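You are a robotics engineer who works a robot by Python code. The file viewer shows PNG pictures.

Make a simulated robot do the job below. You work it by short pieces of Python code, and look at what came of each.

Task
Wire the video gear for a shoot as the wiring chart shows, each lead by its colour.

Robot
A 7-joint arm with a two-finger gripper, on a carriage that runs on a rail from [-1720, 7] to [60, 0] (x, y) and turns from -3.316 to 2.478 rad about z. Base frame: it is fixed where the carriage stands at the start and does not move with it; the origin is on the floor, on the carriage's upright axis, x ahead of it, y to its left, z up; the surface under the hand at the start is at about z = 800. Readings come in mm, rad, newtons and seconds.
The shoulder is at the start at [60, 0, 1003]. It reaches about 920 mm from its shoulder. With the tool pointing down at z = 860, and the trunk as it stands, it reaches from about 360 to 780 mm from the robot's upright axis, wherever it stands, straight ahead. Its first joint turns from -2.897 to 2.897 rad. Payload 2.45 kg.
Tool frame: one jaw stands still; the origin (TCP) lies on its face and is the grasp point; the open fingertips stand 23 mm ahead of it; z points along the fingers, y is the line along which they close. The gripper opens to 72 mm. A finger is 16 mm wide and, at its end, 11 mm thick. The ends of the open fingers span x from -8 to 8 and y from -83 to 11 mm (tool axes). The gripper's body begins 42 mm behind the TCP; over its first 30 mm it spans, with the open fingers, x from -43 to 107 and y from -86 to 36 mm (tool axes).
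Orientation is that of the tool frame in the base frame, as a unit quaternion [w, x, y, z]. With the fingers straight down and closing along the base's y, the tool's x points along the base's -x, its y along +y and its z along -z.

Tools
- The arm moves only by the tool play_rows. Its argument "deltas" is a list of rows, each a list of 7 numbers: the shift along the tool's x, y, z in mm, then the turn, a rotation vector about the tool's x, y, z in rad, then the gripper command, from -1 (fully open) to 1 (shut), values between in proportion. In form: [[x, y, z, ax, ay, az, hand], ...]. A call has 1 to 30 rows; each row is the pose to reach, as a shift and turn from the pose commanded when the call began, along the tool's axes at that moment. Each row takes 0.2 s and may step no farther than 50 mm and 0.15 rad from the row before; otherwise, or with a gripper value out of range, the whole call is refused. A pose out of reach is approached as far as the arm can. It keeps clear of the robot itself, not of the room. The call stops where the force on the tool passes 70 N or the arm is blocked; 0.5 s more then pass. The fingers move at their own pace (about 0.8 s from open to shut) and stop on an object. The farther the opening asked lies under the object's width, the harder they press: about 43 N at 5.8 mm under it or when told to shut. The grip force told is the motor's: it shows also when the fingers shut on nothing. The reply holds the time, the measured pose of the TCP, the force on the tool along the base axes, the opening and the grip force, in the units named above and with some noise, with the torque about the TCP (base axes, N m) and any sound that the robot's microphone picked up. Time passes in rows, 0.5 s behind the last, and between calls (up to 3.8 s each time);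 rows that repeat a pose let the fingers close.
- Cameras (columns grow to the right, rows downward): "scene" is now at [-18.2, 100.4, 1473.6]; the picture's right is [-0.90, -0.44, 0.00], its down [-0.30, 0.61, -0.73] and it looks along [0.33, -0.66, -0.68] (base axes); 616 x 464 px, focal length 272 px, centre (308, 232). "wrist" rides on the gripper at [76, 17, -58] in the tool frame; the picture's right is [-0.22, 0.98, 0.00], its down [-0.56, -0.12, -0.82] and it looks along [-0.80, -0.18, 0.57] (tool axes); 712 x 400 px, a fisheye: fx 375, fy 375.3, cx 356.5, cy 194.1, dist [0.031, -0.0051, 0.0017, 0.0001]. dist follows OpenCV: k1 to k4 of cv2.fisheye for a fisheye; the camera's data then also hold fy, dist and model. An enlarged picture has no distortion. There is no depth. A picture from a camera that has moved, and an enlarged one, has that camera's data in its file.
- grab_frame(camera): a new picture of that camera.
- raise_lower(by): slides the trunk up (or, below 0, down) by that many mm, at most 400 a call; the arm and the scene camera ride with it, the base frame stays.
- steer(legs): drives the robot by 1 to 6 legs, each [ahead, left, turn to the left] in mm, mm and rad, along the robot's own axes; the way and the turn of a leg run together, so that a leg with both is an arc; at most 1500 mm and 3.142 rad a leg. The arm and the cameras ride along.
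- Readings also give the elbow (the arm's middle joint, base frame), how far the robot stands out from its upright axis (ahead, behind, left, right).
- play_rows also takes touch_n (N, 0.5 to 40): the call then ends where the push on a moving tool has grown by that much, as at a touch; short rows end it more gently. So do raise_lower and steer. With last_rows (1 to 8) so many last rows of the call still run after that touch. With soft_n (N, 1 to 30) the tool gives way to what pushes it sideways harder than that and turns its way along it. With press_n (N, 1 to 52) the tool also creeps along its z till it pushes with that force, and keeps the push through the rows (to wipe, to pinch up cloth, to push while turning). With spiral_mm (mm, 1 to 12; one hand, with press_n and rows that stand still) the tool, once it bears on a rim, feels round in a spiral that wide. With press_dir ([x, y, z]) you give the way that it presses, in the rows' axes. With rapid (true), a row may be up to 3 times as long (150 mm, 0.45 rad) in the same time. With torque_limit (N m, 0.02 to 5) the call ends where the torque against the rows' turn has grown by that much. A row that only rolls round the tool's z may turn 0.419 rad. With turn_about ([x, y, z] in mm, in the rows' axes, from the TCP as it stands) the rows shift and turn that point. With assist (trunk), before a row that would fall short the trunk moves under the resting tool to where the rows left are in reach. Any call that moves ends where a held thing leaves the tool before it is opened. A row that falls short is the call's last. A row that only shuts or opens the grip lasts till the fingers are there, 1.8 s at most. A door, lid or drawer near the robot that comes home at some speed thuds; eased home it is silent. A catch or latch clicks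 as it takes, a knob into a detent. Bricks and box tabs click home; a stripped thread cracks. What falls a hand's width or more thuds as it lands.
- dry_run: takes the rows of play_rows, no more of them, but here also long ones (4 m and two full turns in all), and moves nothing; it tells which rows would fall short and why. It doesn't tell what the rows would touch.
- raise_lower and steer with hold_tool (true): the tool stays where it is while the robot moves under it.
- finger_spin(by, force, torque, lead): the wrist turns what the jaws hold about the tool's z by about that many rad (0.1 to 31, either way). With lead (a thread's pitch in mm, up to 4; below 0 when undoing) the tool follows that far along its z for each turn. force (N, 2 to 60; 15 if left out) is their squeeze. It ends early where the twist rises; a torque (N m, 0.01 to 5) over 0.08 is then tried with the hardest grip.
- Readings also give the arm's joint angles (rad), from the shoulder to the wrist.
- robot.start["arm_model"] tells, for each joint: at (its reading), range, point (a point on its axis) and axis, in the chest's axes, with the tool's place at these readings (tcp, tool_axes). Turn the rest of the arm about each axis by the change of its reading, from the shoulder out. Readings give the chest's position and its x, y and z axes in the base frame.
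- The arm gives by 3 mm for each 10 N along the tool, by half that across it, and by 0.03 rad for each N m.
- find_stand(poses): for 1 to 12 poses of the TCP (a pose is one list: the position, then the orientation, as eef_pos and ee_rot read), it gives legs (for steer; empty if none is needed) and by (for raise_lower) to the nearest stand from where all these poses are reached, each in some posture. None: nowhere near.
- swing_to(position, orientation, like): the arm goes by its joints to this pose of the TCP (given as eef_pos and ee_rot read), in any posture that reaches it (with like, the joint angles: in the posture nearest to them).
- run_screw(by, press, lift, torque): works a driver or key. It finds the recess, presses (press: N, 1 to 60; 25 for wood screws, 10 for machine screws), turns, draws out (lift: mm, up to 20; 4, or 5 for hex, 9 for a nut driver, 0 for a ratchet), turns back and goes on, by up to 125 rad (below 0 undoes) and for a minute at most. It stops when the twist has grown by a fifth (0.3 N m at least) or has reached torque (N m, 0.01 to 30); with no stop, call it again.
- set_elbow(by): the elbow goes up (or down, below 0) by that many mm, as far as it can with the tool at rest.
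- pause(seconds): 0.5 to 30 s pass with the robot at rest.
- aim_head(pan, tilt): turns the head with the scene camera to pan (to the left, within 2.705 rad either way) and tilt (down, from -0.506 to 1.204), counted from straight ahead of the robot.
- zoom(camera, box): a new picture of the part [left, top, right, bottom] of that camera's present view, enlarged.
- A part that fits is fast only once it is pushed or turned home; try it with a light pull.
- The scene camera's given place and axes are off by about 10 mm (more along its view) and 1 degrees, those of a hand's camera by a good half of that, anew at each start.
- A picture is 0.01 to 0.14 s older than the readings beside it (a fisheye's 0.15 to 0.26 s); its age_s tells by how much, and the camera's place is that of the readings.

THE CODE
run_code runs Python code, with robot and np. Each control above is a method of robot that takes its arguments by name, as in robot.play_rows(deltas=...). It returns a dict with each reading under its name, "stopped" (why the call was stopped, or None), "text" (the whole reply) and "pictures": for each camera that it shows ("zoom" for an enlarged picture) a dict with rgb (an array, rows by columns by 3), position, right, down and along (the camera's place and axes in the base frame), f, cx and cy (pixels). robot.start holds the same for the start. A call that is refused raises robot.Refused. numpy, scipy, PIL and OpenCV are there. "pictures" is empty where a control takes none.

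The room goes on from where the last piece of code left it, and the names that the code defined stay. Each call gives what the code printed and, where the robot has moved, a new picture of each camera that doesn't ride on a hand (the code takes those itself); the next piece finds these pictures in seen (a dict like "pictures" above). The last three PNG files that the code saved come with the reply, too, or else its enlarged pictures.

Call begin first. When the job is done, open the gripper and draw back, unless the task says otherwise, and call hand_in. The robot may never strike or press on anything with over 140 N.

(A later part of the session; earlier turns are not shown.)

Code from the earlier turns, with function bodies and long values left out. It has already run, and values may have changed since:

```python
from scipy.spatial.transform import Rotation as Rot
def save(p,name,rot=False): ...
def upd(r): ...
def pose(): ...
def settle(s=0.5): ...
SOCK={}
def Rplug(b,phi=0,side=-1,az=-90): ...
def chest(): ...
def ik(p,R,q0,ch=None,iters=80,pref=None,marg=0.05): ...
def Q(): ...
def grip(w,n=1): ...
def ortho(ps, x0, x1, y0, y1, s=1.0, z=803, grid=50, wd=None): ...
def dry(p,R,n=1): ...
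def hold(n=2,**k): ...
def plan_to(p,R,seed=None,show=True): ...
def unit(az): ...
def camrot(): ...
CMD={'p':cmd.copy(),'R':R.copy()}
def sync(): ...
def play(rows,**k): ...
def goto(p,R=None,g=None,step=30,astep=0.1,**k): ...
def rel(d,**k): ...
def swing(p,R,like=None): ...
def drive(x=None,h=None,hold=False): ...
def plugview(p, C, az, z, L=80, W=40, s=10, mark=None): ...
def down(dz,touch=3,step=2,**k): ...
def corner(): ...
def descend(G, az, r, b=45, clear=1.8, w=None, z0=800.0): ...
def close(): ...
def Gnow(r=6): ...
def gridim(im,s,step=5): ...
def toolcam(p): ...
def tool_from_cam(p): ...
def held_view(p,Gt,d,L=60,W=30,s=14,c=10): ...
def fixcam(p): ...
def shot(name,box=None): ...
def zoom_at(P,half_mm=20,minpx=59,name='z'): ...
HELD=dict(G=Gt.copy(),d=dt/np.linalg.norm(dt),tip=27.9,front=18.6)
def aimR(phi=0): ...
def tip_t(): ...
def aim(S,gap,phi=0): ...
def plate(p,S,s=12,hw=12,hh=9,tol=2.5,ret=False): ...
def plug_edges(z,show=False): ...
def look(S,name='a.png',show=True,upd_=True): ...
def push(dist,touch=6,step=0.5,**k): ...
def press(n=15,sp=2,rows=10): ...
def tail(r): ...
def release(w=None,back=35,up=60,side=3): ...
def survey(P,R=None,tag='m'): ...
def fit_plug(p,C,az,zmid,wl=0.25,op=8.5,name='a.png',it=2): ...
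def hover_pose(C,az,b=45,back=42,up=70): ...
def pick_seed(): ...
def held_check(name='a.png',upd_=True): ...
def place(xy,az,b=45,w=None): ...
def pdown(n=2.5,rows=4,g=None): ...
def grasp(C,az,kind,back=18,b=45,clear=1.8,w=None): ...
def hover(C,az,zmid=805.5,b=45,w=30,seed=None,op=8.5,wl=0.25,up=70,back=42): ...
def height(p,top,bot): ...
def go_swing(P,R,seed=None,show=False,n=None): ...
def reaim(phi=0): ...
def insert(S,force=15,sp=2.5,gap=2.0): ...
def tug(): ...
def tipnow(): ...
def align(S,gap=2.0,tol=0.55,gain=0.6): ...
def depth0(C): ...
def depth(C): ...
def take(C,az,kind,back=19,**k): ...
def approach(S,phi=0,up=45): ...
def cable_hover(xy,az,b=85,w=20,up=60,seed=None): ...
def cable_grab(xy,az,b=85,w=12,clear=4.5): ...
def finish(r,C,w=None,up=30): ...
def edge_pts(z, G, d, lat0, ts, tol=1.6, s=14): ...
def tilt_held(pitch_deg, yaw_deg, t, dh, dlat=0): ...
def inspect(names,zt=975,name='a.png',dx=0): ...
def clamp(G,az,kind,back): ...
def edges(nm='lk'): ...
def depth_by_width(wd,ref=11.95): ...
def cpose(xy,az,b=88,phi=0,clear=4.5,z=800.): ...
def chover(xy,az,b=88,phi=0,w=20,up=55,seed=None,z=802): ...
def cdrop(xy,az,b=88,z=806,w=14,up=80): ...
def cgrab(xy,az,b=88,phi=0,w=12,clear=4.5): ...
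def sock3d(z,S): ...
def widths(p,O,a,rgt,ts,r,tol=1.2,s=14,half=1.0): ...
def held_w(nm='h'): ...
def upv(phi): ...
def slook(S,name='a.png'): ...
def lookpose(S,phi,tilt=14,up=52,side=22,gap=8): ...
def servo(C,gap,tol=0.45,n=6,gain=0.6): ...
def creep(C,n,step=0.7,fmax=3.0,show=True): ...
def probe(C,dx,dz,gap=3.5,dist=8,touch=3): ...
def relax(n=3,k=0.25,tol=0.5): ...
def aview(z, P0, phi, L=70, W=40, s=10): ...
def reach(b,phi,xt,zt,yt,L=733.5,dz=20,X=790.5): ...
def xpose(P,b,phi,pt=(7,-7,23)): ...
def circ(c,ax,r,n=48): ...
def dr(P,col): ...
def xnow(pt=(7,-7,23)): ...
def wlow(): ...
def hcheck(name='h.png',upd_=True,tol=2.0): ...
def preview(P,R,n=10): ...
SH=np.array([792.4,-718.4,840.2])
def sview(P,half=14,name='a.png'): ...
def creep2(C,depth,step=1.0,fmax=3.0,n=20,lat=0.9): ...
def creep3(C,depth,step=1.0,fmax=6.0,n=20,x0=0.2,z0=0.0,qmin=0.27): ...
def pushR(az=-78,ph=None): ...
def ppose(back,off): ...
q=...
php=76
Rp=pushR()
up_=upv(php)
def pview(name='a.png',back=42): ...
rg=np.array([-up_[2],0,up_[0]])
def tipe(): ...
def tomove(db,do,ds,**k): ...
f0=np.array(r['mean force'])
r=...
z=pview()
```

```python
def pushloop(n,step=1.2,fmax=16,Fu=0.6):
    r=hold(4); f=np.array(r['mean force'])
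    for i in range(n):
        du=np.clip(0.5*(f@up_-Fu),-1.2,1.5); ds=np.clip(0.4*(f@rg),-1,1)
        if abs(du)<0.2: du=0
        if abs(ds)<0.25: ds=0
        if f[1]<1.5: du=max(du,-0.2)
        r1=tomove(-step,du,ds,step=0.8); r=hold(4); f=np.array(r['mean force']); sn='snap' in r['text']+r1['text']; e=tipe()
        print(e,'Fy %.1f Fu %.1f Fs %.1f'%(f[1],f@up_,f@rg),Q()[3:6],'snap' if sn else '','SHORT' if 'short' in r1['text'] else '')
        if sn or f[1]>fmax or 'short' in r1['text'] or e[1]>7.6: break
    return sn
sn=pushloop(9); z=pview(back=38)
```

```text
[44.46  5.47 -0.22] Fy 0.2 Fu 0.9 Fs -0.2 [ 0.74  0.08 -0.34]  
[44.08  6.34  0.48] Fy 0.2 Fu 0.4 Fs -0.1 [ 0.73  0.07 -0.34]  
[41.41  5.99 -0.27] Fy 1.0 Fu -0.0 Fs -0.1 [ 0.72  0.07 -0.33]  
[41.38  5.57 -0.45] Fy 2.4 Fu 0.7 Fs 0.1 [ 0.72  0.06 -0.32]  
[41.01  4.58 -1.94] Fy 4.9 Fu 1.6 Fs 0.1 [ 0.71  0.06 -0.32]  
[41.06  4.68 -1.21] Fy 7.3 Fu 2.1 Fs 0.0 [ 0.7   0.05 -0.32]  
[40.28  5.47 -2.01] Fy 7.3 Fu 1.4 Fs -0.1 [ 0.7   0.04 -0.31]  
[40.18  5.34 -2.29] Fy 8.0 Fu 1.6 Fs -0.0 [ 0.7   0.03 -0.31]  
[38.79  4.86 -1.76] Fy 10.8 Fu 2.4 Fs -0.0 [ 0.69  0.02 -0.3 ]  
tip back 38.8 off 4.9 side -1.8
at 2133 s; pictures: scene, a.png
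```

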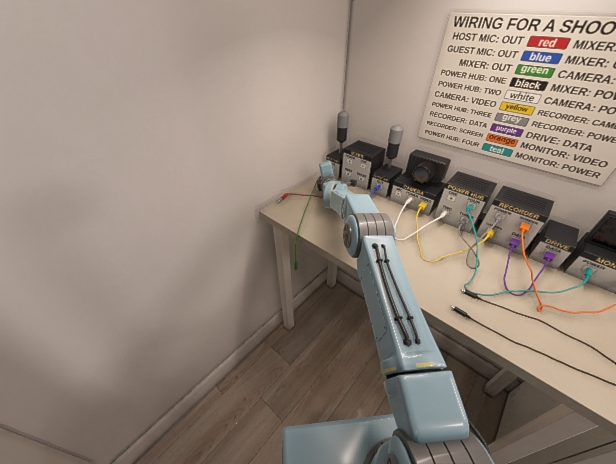

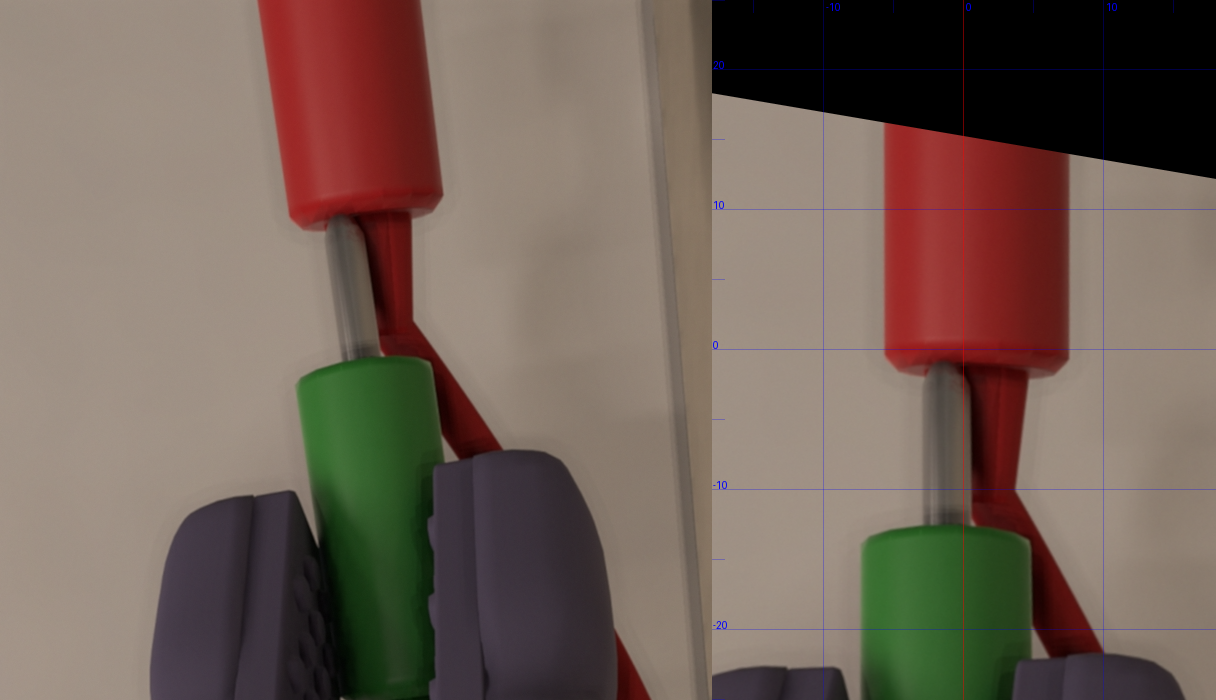

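```python
sn=pushloop(14,step=1.2,fmax=19,Fu=0.8); z=pview(back=32)
```

```text
[38.6   6.89 -1.39] Fy 11.3 Fu 1.8 Fs -0.1 [ 0.69  0.01 -0.3 ]  
[38.6   6.89 -1.4 ] Fy 11.2 Fu 1.2 Fs 0.1 [ 0.69  0.01 -0.3 ]  
[34.44  6.74 -1.92] Fy 8.7 Fu 0.7 Fs -0.2 [ 0.67 -0.   -0.29]  
[34.23  6.8  -1.38] Fy 9.1 Fu 0.8 Fs -0.1 [ 0.66 -0.01 -0.28]  
[32.85  6.9  -1.93] Fy 9.3 Fu 1.3 Fs -0.1 [ 0.65 -0.02 -0.28]  
[31.11  7.8  -2.21] Fy 9.1 Fu 0.8 Fs -0.1 [ 0.64 -0.03 -0.27]  
tip back 31.1 off 7.8 side -2.2
at 2143 s; pictures: scene, a.png
```

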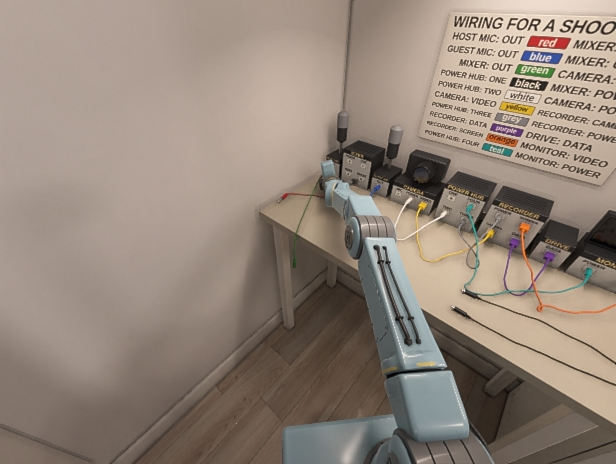

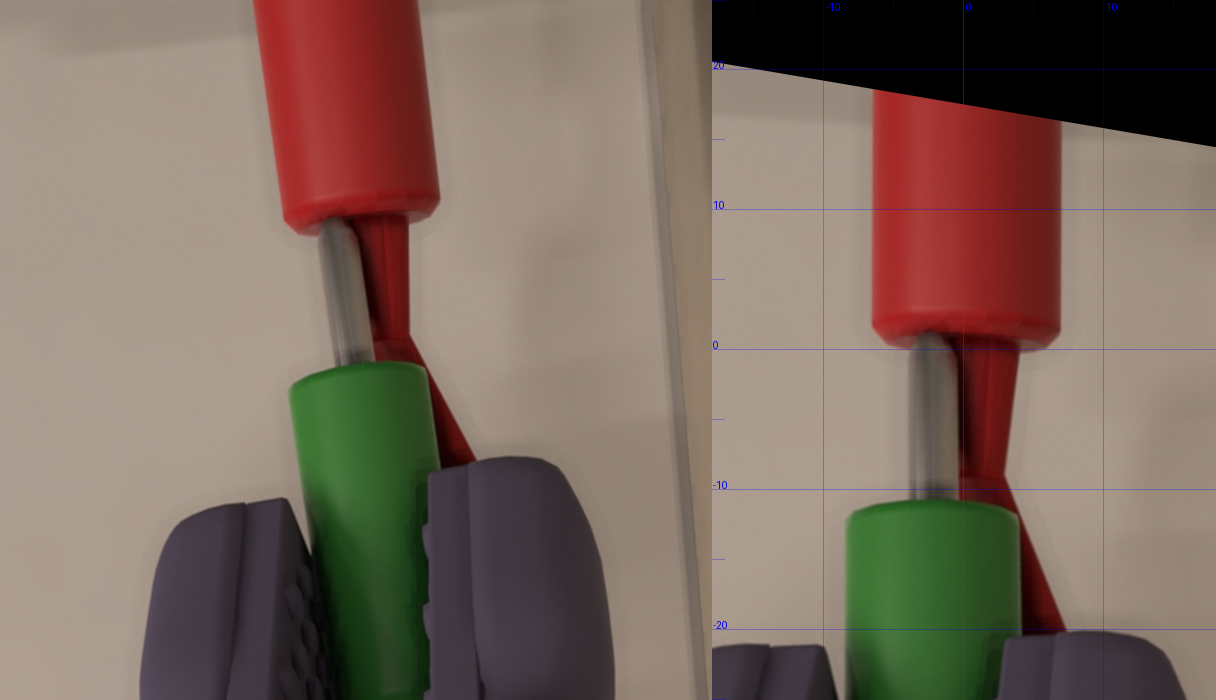

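```python
def pushloop(n,step=1.2,fmax=16,Fu=0.6,stop_on_snap=True):
    r=hold(4); f=np.array(r['mean force']); snap=False
    for i in range(n):
        du=np.clip(0.5*(f@up_-Fu),-1.2,1.5); ds=np.clip(0.4*(f@rg),-1,1)
        if abs(du)<0.2: du=0
        if abs(ds)<0.25: ds=0
        r1=tomove(-step,du,ds,step=0.8); r=hold(4); f=np.array(r['mean force']); sn='snap' in r['text']+r1['text']; e=tipe(); snap|=sn
        print(e,'Fy %.1f Fu %.1f Fs %.1f'%(f[1],f@up_,f@rg),Q()[3:6],'snap' if sn else '','SHORT' if 'short' in r1['text'] else '')
        if (sn and stop_on_snap) or f[1]>fmax or 'short' in r1['text'] or e[1]>9.5 or f[1]<3: break
    return snap
sn=pushloop(8,step=1.0,fmax=14.5,Fu=1.2,stop_on_snap=False); print(sn); z=pview(back=30)
```

```text
[31.66  7.28 -1.94] Fy 9.4 Fu -0.0 Fs 0.1 [ 0.65 -0.03 -0.27]  
[29.93  6.78 -1.89] Fy 9.0 Fu 1.2 Fs -0.3 [ 0.62 -0.04 -0.26] snap 
[27.48  6.29 -1.26] Fy 9.5 Fu 0.8 Fs -0.5 [ 0.61 -0.05 -0.25]  
[27.41  5.89 -1.39] Fy 11.8 Fu 1.8 Fs -0.1 [ 0.61 -0.05 -0.25]  
[27.62  7.05 -2.04] Fy 15.9 Fu 4.0 Fs -0.2 [ 0.6  -0.06 -0.25]  
True
tip back 27.6 off 7.1 side -2.0
at 2151 s; pictures: scene, a.png
```

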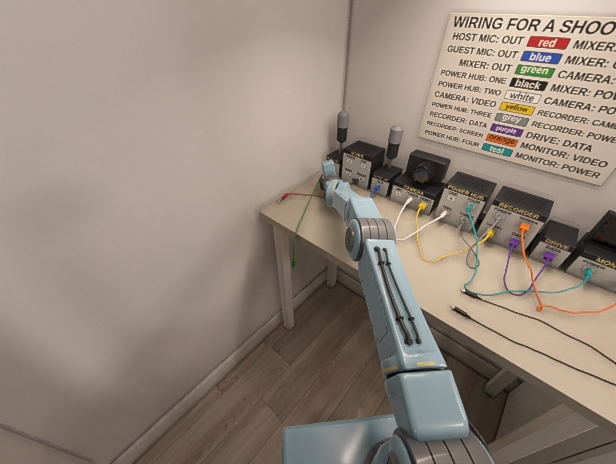

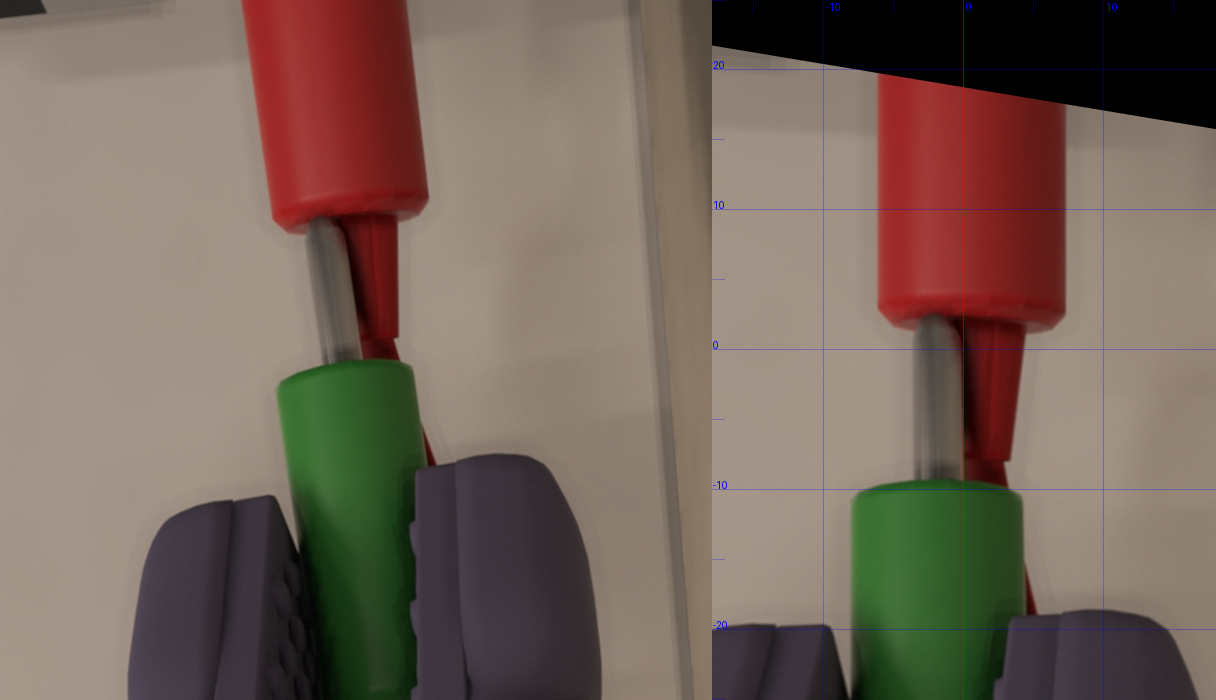

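```python
tomove(12,-1.5,0,step=1.2); r=hold(3); print(r['mean force'],tipe())
tomove(14,14,0,step=2); print(tipe(),Q())
r=rel([-30,15,45],step=5,touch_n=4); settle(); print(Q())
r=goto(CMD['p']+[-10,-10,10],Rplug(30,65),step=6,astep=0.04,touch_n=4); settle()
z=zoom_at(SH+[0,15,0],30); save(z,'a.png'); z1=sview(SH+[-120,220,-60],75,'b.png')
```

```text
[-0.01, -0.46, -0.28] [33.79  7.23 -0.94]
[48.75 20.76 -1.04] [ 0.04  1.23  0.13  0.87  0.09 -0.41 -1.77]
[ 0.07  1.06  0.14  1.1   0.1  -0.49 -1.73]
at 2163 s; pictures: scene, a.png, b.png
```

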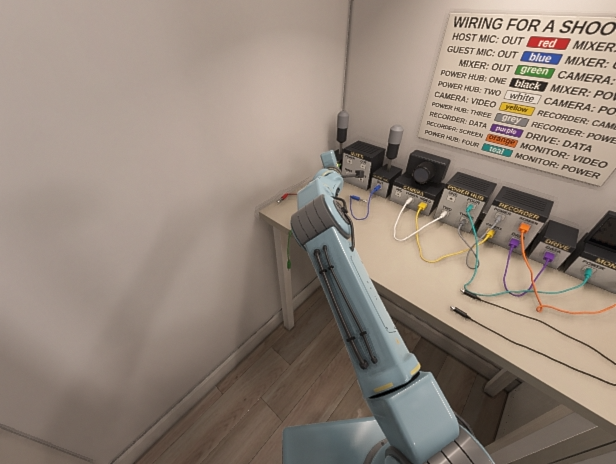

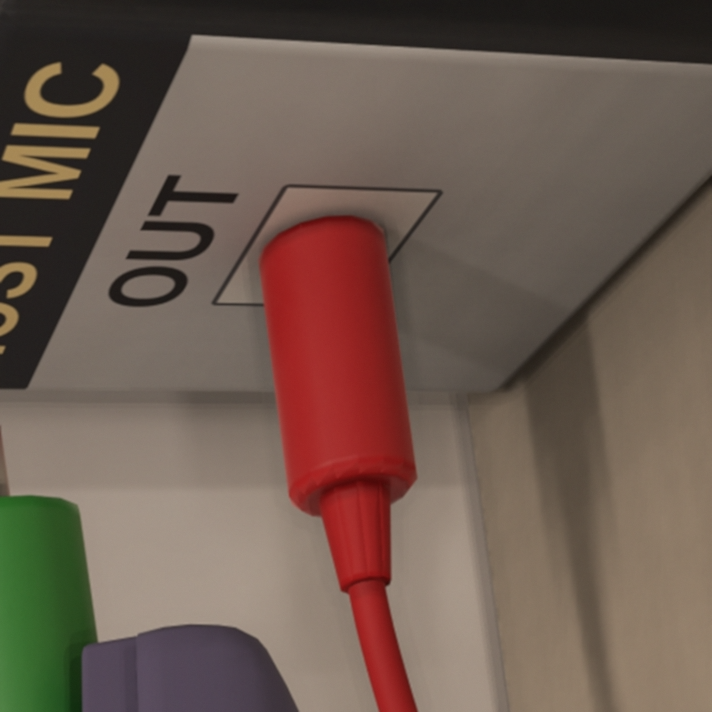

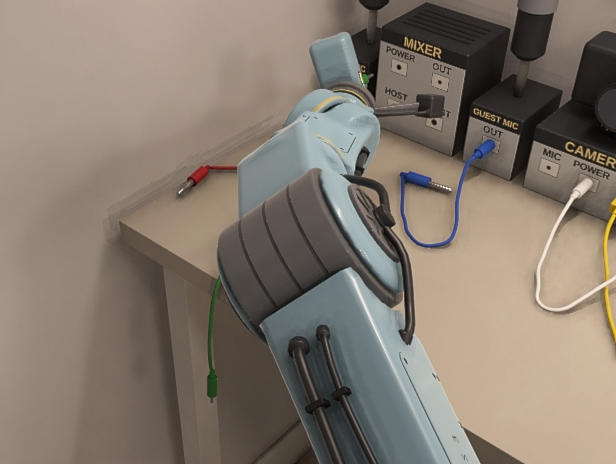

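```python
r=upd(robot.raise_lower(by=195,touch_n=4)); print(r['stopped']); settle(); sync(); print(chest()[0],pose()[0],Q())
P=np.array([600,-600,1180.]); R=Rplug(36,30); print(dry(P,R,5))
r=goto(P,R,step=8,astep=0.05,touch_n=4); settle(); print(Q())
z1=sview([600,-420,850],75,'a.png')
```

```text
None
[  58.1    0.3 1091.8] [ 709.2 -622.8 1095.2] [-0.36  1.16 -0.71  1.01  1.05 -0.2  -2.18]
every row is in reach
[-0.47  0.89 -0.94  1.28  0.58  0.3  -2.53]
at 2183 s; pictures: scene, a.png
```

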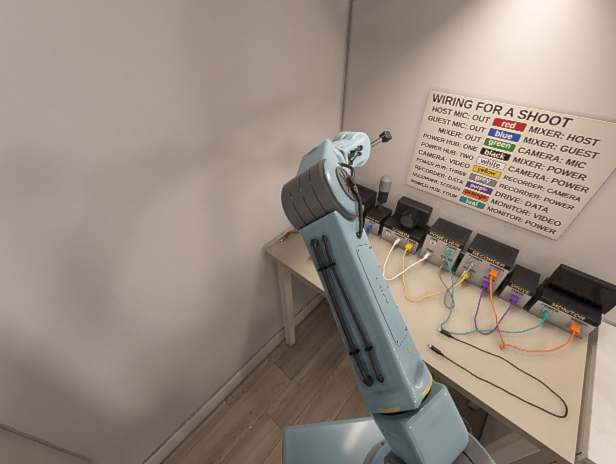

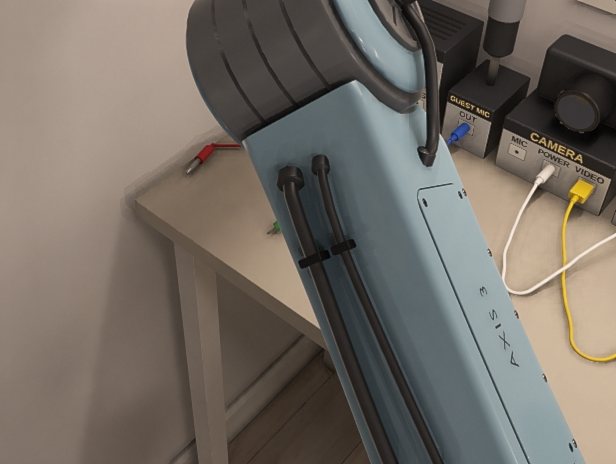

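```python
P=np.array([270,-520,1190.]); R=Rplug(38,0,-1,-80); print(dry(P,R,8))
r=goto(P,R,step=10,astep=0.05,touch_n=4); settle(); print(Q())
z1=sview([430,-460,820],70,'a.png'); save(shot('w'),'b.png')
```

```text
every row is in reach
[-0.35  0.23 -0.87  2.15 -0.   -0.06 -2.89]
at 2198 s; pictures: scene, a.png, b.png
```

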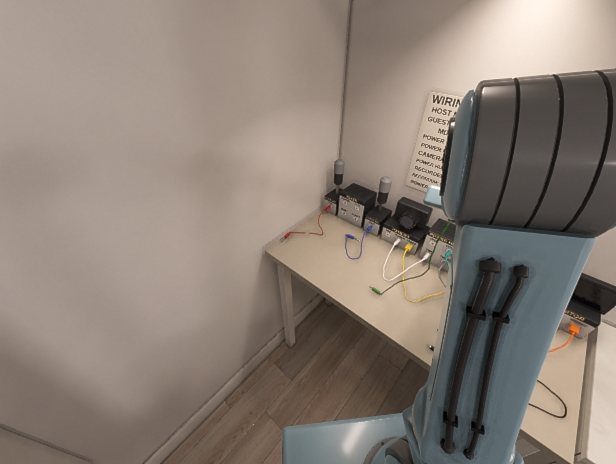

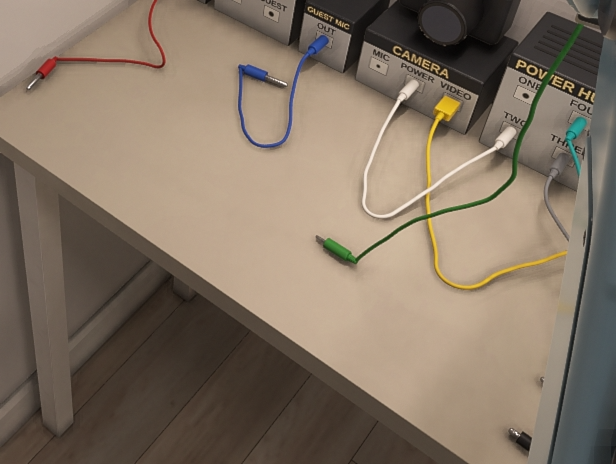

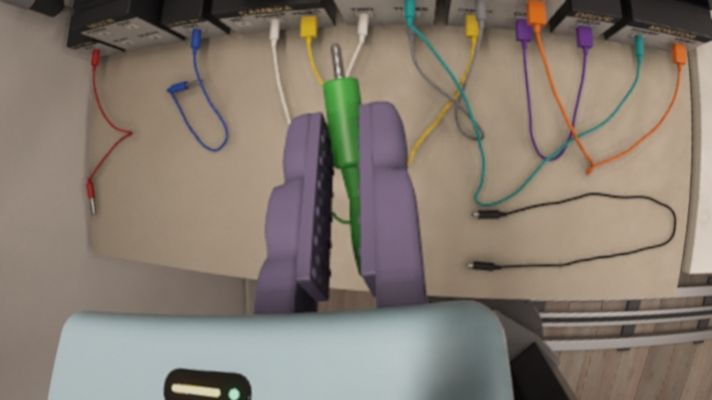

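```python
P=np.array([400,-520,1130.]); R=Rplug(38)
q=plan_to(P,R,[0.2,0.6,0,1.7,-1.7,0.6,-1.3])
if q[5]>0.2 and abs(q[2])<0.7:
    go_swing(P,R,q)
    r=goto([470,-560,1030],step=12,touch_n=4)
    upd(robot.raise_lower(by=-90,touch_n=4)); settle(); sync(); print(chest()[0],pose()[0],Q())
    held_check('h.png'); edges('h'); z1=sview([430,-500,820],70,'a.png')
```

```text
q0 [-0.35  0.23 -0.87  2.15 -0.   -0.06 -2.89] q [ 0.11  0.42  0.02  1.97 -1.75  0.65 -1.23] 0.0 0.0
    [ 271.1  -518.69 1188.56] [ 0.13 -0.78 -0.62] [ 0.11 -0.61  0.79]
    [ 300.68 -508.26 1163.86] [ 0.14 -0.7  -0.7 ] [ 0.12 -0.69  0.71]
    [ 321.32 -500.42 1143.03] [ 0.1  -0.65 -0.76] [ 0.13 -0.74  0.65]
    [ 337.23 -497.79 1128.41] [ 0.04 -0.63 -0.78] [ 0.13 -0.77  0.63]
    [ 353.14 -501.18 1121.18] [-0.01 -0.65 -0.76] [ 0.11 -0.75  0.65]
    [ 373.2  -509.48 1121.69] [-0.03 -0.71 -0.7 ] [ 0.07 -0.7   0.71]
    [ 400. -520. 1130.] [ 0.   -0.79 -0.62] [-0.   -0.62  0.79]
q [ 0.08  0.41 -0.01  1.97 -1.74  0.64 -1.22]
[  58.    -0.8 1005.4] [ 470.9 -559.5  939.8] [ 0.04  0.72  0.    1.76 -1.87  0.69 -1.06]
plug lat 0.17 width 11.82 front 0.38 w 10.0 F [-0.9, 0.9, -0.1]
h L [-5.91 -5.92 -5.93 -5.94 -5.95] slope 0.007 R [5.92 5.91 5.9 ] slope 0.008
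at 2218 s; pictures: scene, h.png, a.png
```

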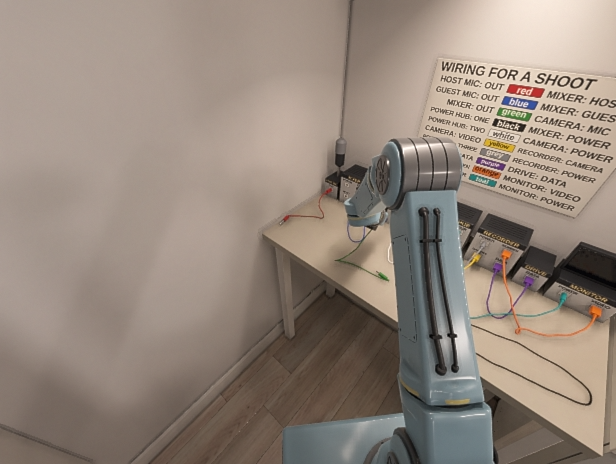

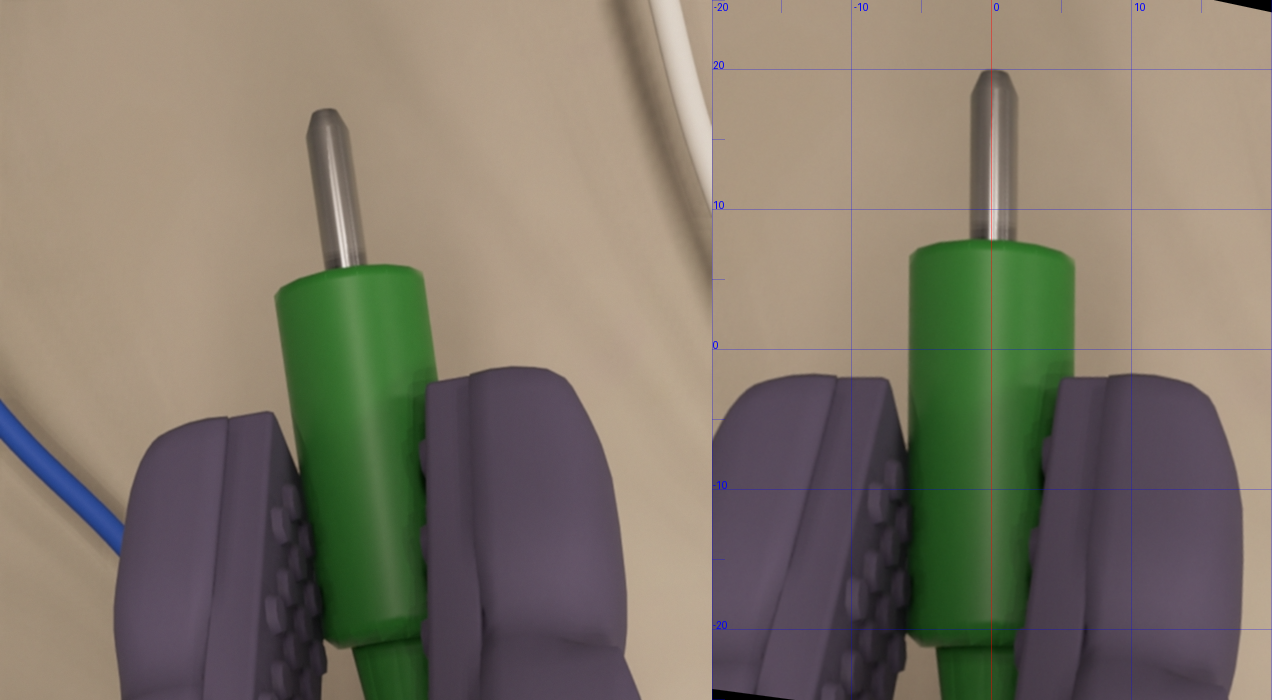

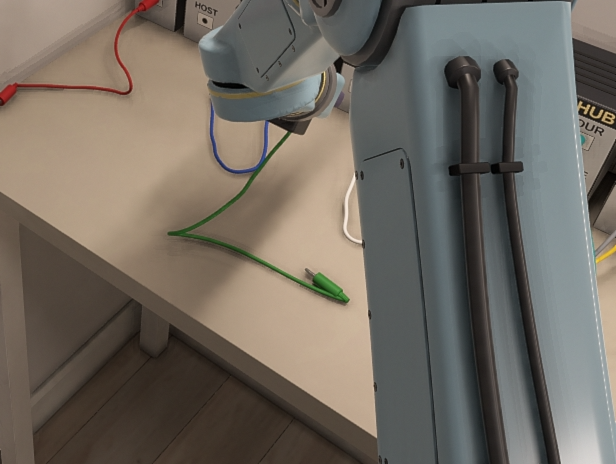

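```python
tilt_held(0,0.4,17,0); depth_by_width(11.82)
def approach(S,phi=0,up=45,gap=11):
    P,R=aim(S,38,phi); r=goto(P+upv(phi)*up,R,touch_n=4,step=15,astep=0.07)
    if r['stopped']: raise Exception('stopped')
    P,R=aim(S,gap,phi); r=goto(P+[0,10,0]+upv(phi)*8,R,step=8,touch_n=4)
    if r['stopped']: raise Exception('stopped')
    goto(P,R,step=4,touch_n=4); print(Q())
    return look(S)
S=SOCK['cam_mic']+[0.5,-1.3,0]; e,C=approach(S,0,25,7); e,C=look(S)
```

```text
height corrected by -1.30
[ 0.13  1.04 -0.01  1.35 -1.77  0.6  -1.19]
plug lat -0.18 width 11.81 front 0.77 | socket-S [0.85 0.62 0.41] [23.79 17.82  0.37] | tip-socket [0.12 7.33 1.33] axis [   0.24 -100.     -0.  ] F [-0.5, 0.4, 0.0]
plug lat -0.01 width 11.81 front 0.39 | socket-S [0.86 0.62 0.42] [23.79 17.82  0.37] | tip-socket [0.11 7.35 1.43] axis [   0.24 -100.      0.01] F [0.5, 0.0, -0.2]
at 2226 s; pictures: scene, a.png
```

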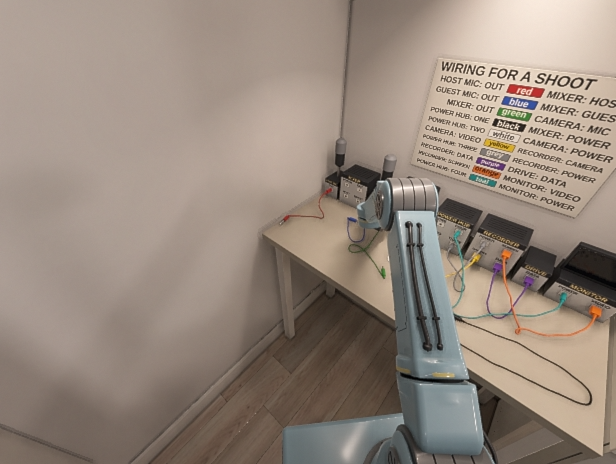

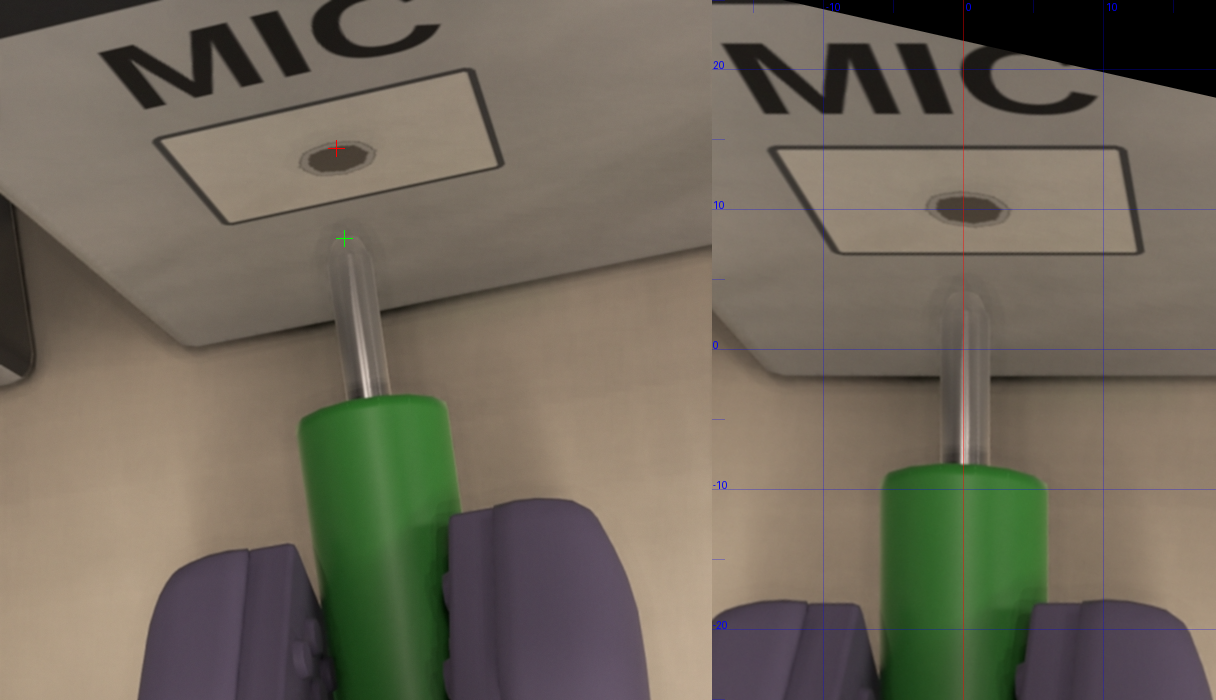

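```python
r,C=insert(S); print(r['text'][-200:])
```

```text
plug lat 0.01 width 11.80 front 0.39 | socket-S [0.86 0.62 0.42] [23.79 17.81  0.37] | tip-socket [0.1  7.35 1.43] axis [   0.24 -100.      0.01] F [0.2, -0.7, -0.4]
plug lat -0.02 width 11.79 front 0.43 | socket-S [-0.  -0.8 -0.9] [23.79 17.83  0.37] | tip-socket [-0.69  6.7   0.48] axis [   0.26 -100.     -0.04] F [-0.4, 0.2, 0.3]
   e [-0.66  8.25  0.37]
   e [-0.02  2.74 -0.39]
before [-0.02  2.74 -0.39]
touched [-1.32 -5.16  0.41] ['ft_force: [-0.2, -0.7, 1.1]', 'moment: [-0.01, -0.01, -0.05]', 'gripper_width: 10.0', 'gripper_force: 42.7', "stopped in row 16: the force on the tool changed by as much as was asked; the commanded pose now lies on the row's line, as far along as the tool got"]
['ft_force: [-1.2, 8.7, 2.4]', 'mean force: [-0.59, 7.5, 2.06]', 'moment: [0.03, 0.0, 0.01]', 'gripper_width: 10.0', 'gripper_force: 42.7', 'the tool went since the first touch: [0.2, -4.4, -0.2]']
depth [ -0.8  -12.05  -0.95]
tands out: [827.0, 1541.0, 234.0, 1439.0]
chest position: [56.6, 0.2, 1005.1]
chest axes: [[0.7312, -0.6822, 0.0007], [0.6822, 0.7312, -0.0005], [-0.0002, 0.0008, 1.0]]
head pan, tilt: [-0.099, 0.723]
at 2251 s; pictures: scene, a.png
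```

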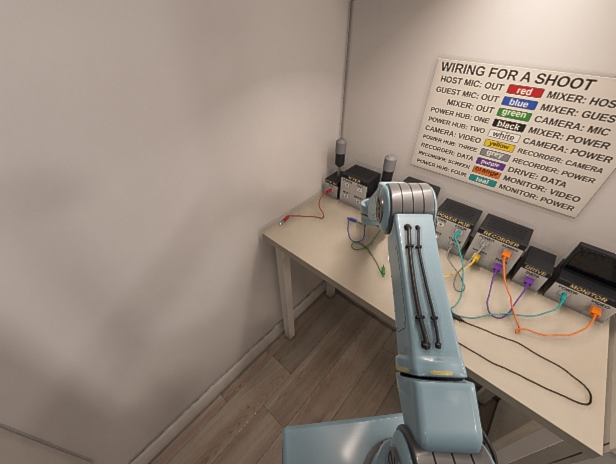

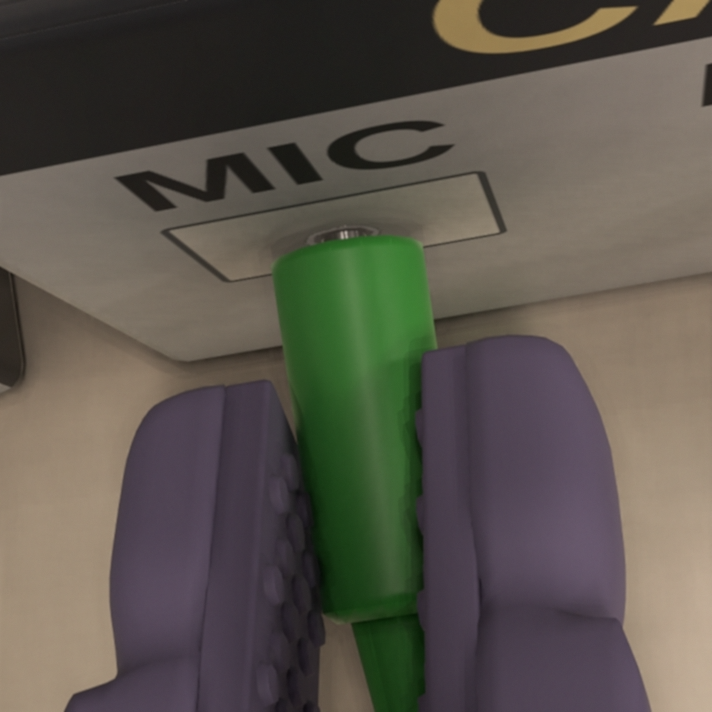

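```python
r=press(15,0,10); print(tail(r),depth(C))
z=zoom_at(C+[0,12,0],26,name='in'); save(z,'a.png')
```

```text
['ft_force: [-2.8, 13.4, 2.3]', 'mean force: [-1.62, 13.08, 2.47]', 'moment: [0.17, 0.01, -0.04]', 'gripper_width: 10.0', 'gripper_force: 42.9', 'heard: snap'] [ -0.45 -12.98  -0.49]
at 2254 s; pictures: scene, a.png
```

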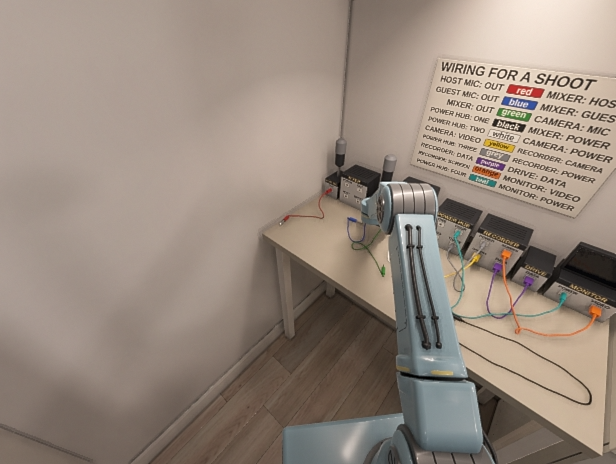

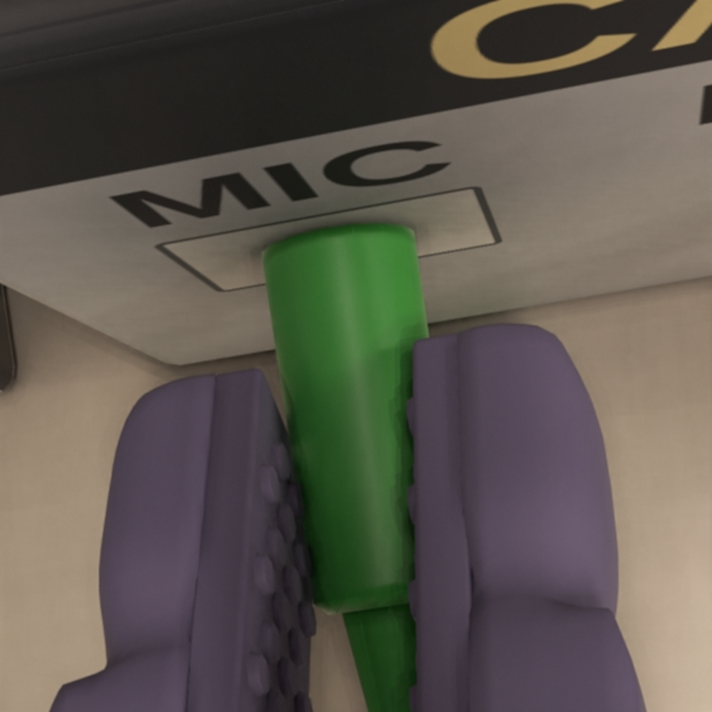

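```python
def unload(n=10):
    for i in range(n):
        r=hold(3); f=np.array(r['mean force'])
        if np.linalg.norm(f)<1.6: break
        rel(np.clip(0.35*f,-2.5,2.5))
    sync(); print('unloaded',f)
def tug():
    d0=shot('p')['tp'][1]
    for i in range(7):
        r=rel([0,0.7,0]); r=hold(3); f=r['mean force'][1]
        if f<-2.2: break
    print('pull %.1f N, gave %.2f mm'%(f,shot('p')['tp'][1]-d0)); rel([0,-0.9,0]); return f<-2.2
unload(); ok=tug(); print(ok)
release(up=30); settle(); z=zoom_at(C+[0,15,0],30); save(z,'b.png'); rel([0,50,70])
pa=survey([470,-500,1010],Rplug(42,0,-1,-70)); pb=survey([690,-480,990],Rplug(42,0,-1,-50),tag='n'); pc=survey([700,-590,990],Rplug(36,10,-1,-55),tag='o')
save(ortho(pa+pb+pc,280,860,-740,-330,2),'a.png')
```

```text
unloaded [ 1.04 -0.3  -0.24]
pull -4.3 N, gave -0.43 mm
True
t 2265.7 pos [486.9, -666.6, 914.6] q [0.314, 0.638, -0.634, 0.305] F [-0.9, 0.5, 0.2] M [0.0, -0.04, 0.01] w 21.0 0.1 stop None
at 2273 s; pictures: scene, b.png, a.png
```

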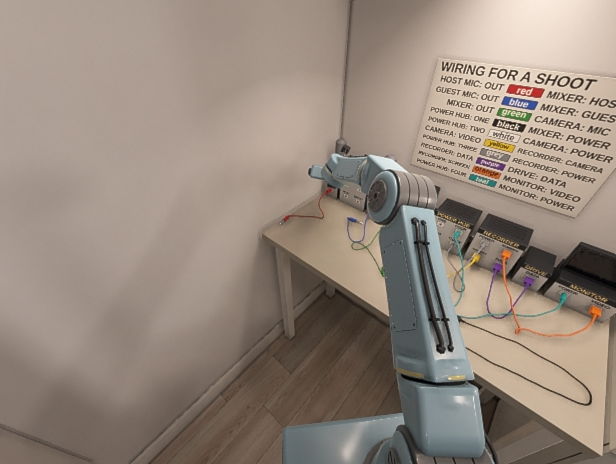

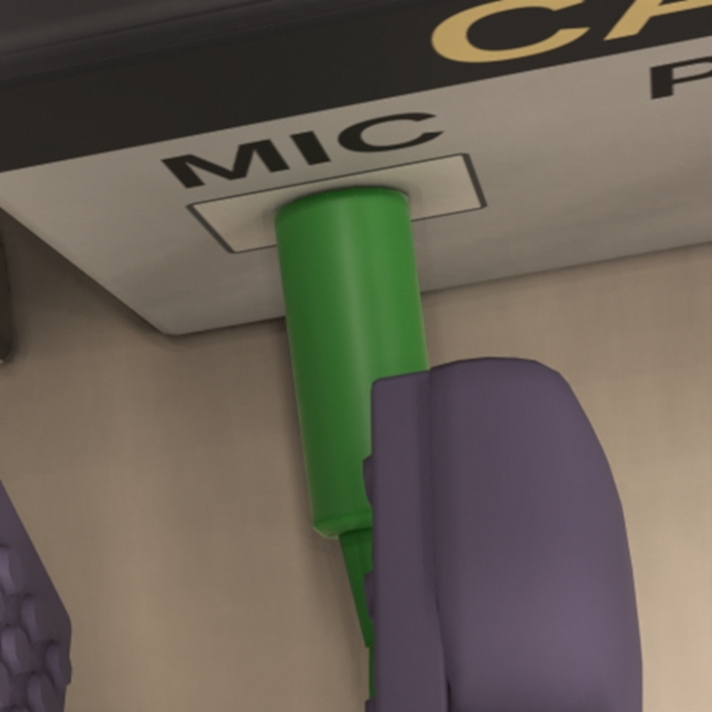

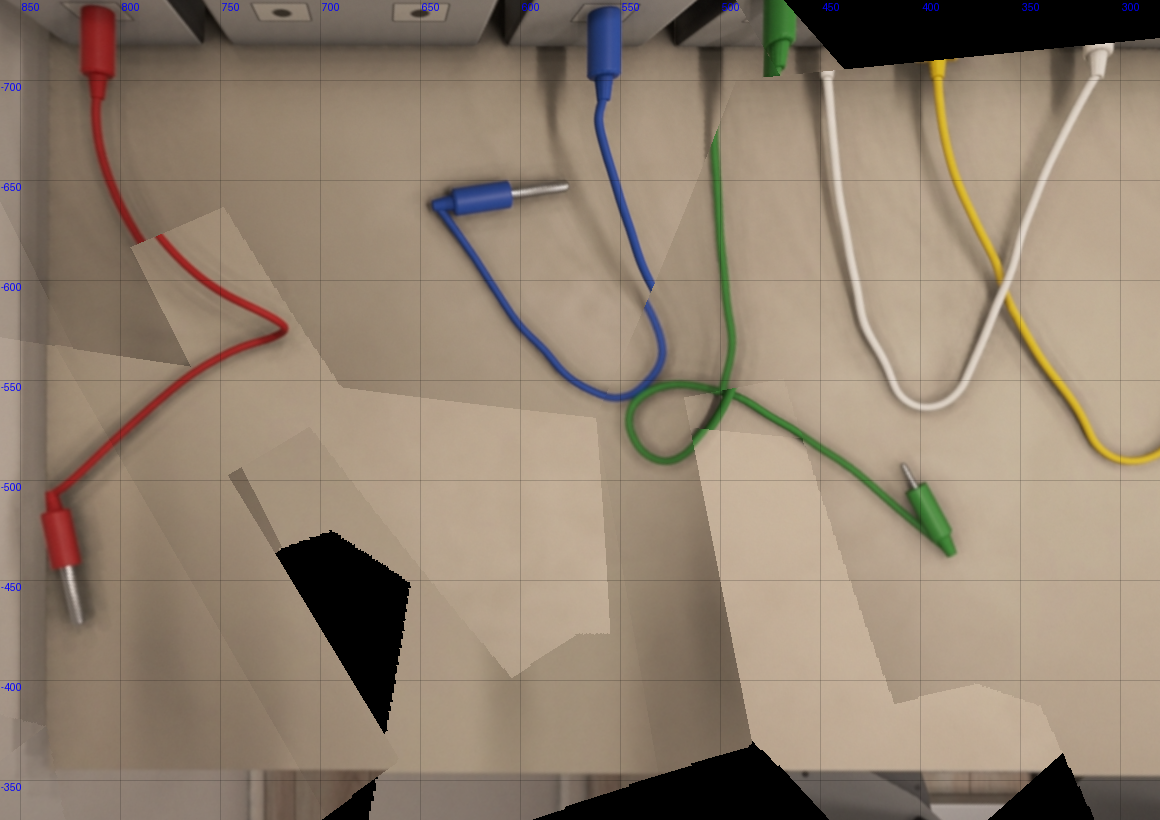

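```python
def kpose(xy,z,az,b=45):
    R=Rplug(b,0,-1,az); return np.array([xy[0],xy[1],z],float)-R@np.array([-8,-1.5,23]),R
grip(3)
T,R=kpose([725,-568],870,-20); print(dry(T,R,4)); r=goto(T,R,step=12,astep=0.06,touch_n=4); settle(); print(Q())
pA=shot('w'); zA=zoom_at([745,-580,805],60,name='A')
T,R=kpose([715,-535],870,-20); r=goto(T,R,step=12,touch_n=4); settle(); zB=zoom_at([745,-580,805],60,name='B')
save(np.hstack([ortho([zA],670,830,-670,-510,4,z=802,grid=20,wd=False),ortho([zB],670,830,-670,-510,4,z=802,grid=20,wd=False)]),'a.png'); print(zA['position'],zB['position'])
z1=sview([760,-560,810],35,'b.png')
```

```text
would fall short: row 4 (row 4: joint 7 at its end (1 is at the shoulder); short by 17.0 mm and 0.122 rad; another posture of the arm reaches the last pose; with assist the robot looks for a place from which the rows are in reach)
[ 0.41  1.36  1.18  0.96 -1.53  0.67 -3.01]
[ 714.13 -591.66 1009.77] [ 711.   -552.39  994.24]
at 2282 s; pictures: scene, a.png, b.png
```

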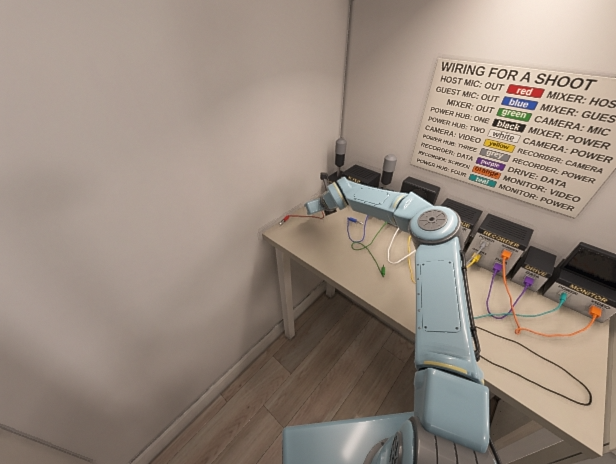

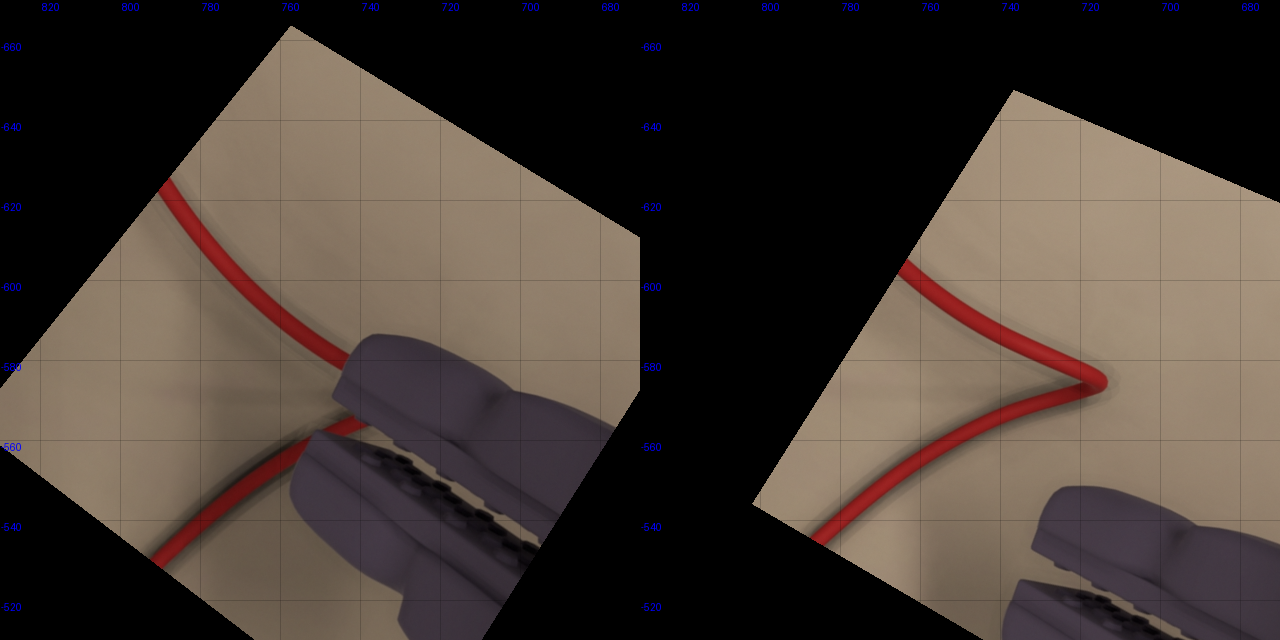

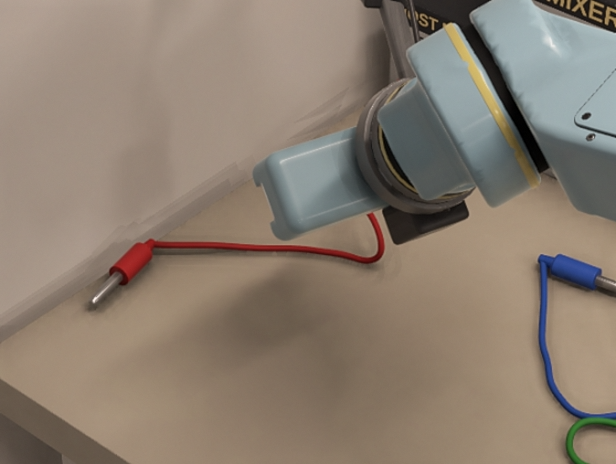

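```python
r=goto([640,-470,960],step=12,touch_n=4)
T,R=kpose([700,-490],930,-30)
q=plan_to(T,R,[-0.1,0.9,0,1.3,-2.2,-0.3,-0.9])
```

```text
q0 [ 0.62  1.08  1.16  1.57 -1.7   0.59 -2.6 ] q [-0.13  0.85 -0.09  1.38 -2.21 -0.24 -0.86] 0.03 0.0
    [ 640.94 -469.76  961.49] [ 0.67 -0.24 -0.7 ] [ 0.66 -0.24  0.71]
    [ 660.37 -472.86  930.84] [ 0.66 -0.29 -0.69] [ 0.64 -0.27  0.72]
    [ 674.43 -475.71  912.13] [ 0.66 -0.33 -0.67] [ 0.61 -0.29  0.74]
    [ 684.26 -478.35  905.2 ] [ 0.67 -0.34 -0.66] [ 0.59 -0.29  0.75]
    [ 690.27 -480.87  909.67] [ 0.67 -0.34 -0.67] [ 0.59 -0.3   0.75]
    [ 692.35 -483.39  925.26] [ 0.65 -0.34 -0.68] [ 0.6  -0.32  0.73]
    [ 690.06 -485.97  951.93] [ 0.61 -0.35 -0.71] [ 0.61 -0.35  0.71]
at 2286 s; pictures: scene
```

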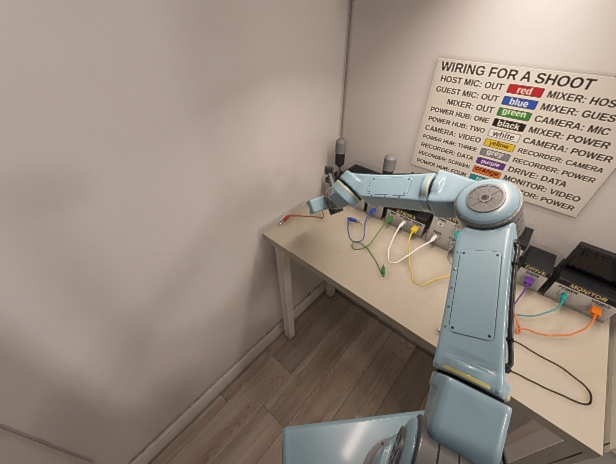

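```python
go_swing(T,R,q)
T,R=kpose([792,-553],830,-30); print(dry(T,R,4)); r=goto(T+[0,0,40],R,step=12,touch_n=4); r=goto(T,R,step=8,touch_n=3); settle(); print(Q())
save(zoom_at([785,-548,805],40),'b.png')
r=down(36,2.5,1.3); print(r['stopped'],corner()); rel([0,0,1.0]); settle(); print(corner())
zk=CMD['p'][2]
r=rel(unit(150)*60,step=3,touch_n=3.5); print(corner(),r['ft_force']); settle()
z1=sview([760,-520,810],38,'a.png')
```

```text
q [-0.15  0.85 -0.12  1.37 -2.17 -0.26 -0.89]
every row is in reach
[-0.18  1.38 -0.41  0.54 -2.18 -0.61 -0.36]
stopped in row 26: the force on the tool changed by as much as was asked; the commanded pose now lies on the row's line, as far along as the tool got [ 790.93 -553.64  800.24]
[ 792.23 -552.74  801.44]
[ 738.97 -523.54  800.96] [1.3, -0.4, 1.5]
at 2311 s; pictures: scene, b.png, a.png
```

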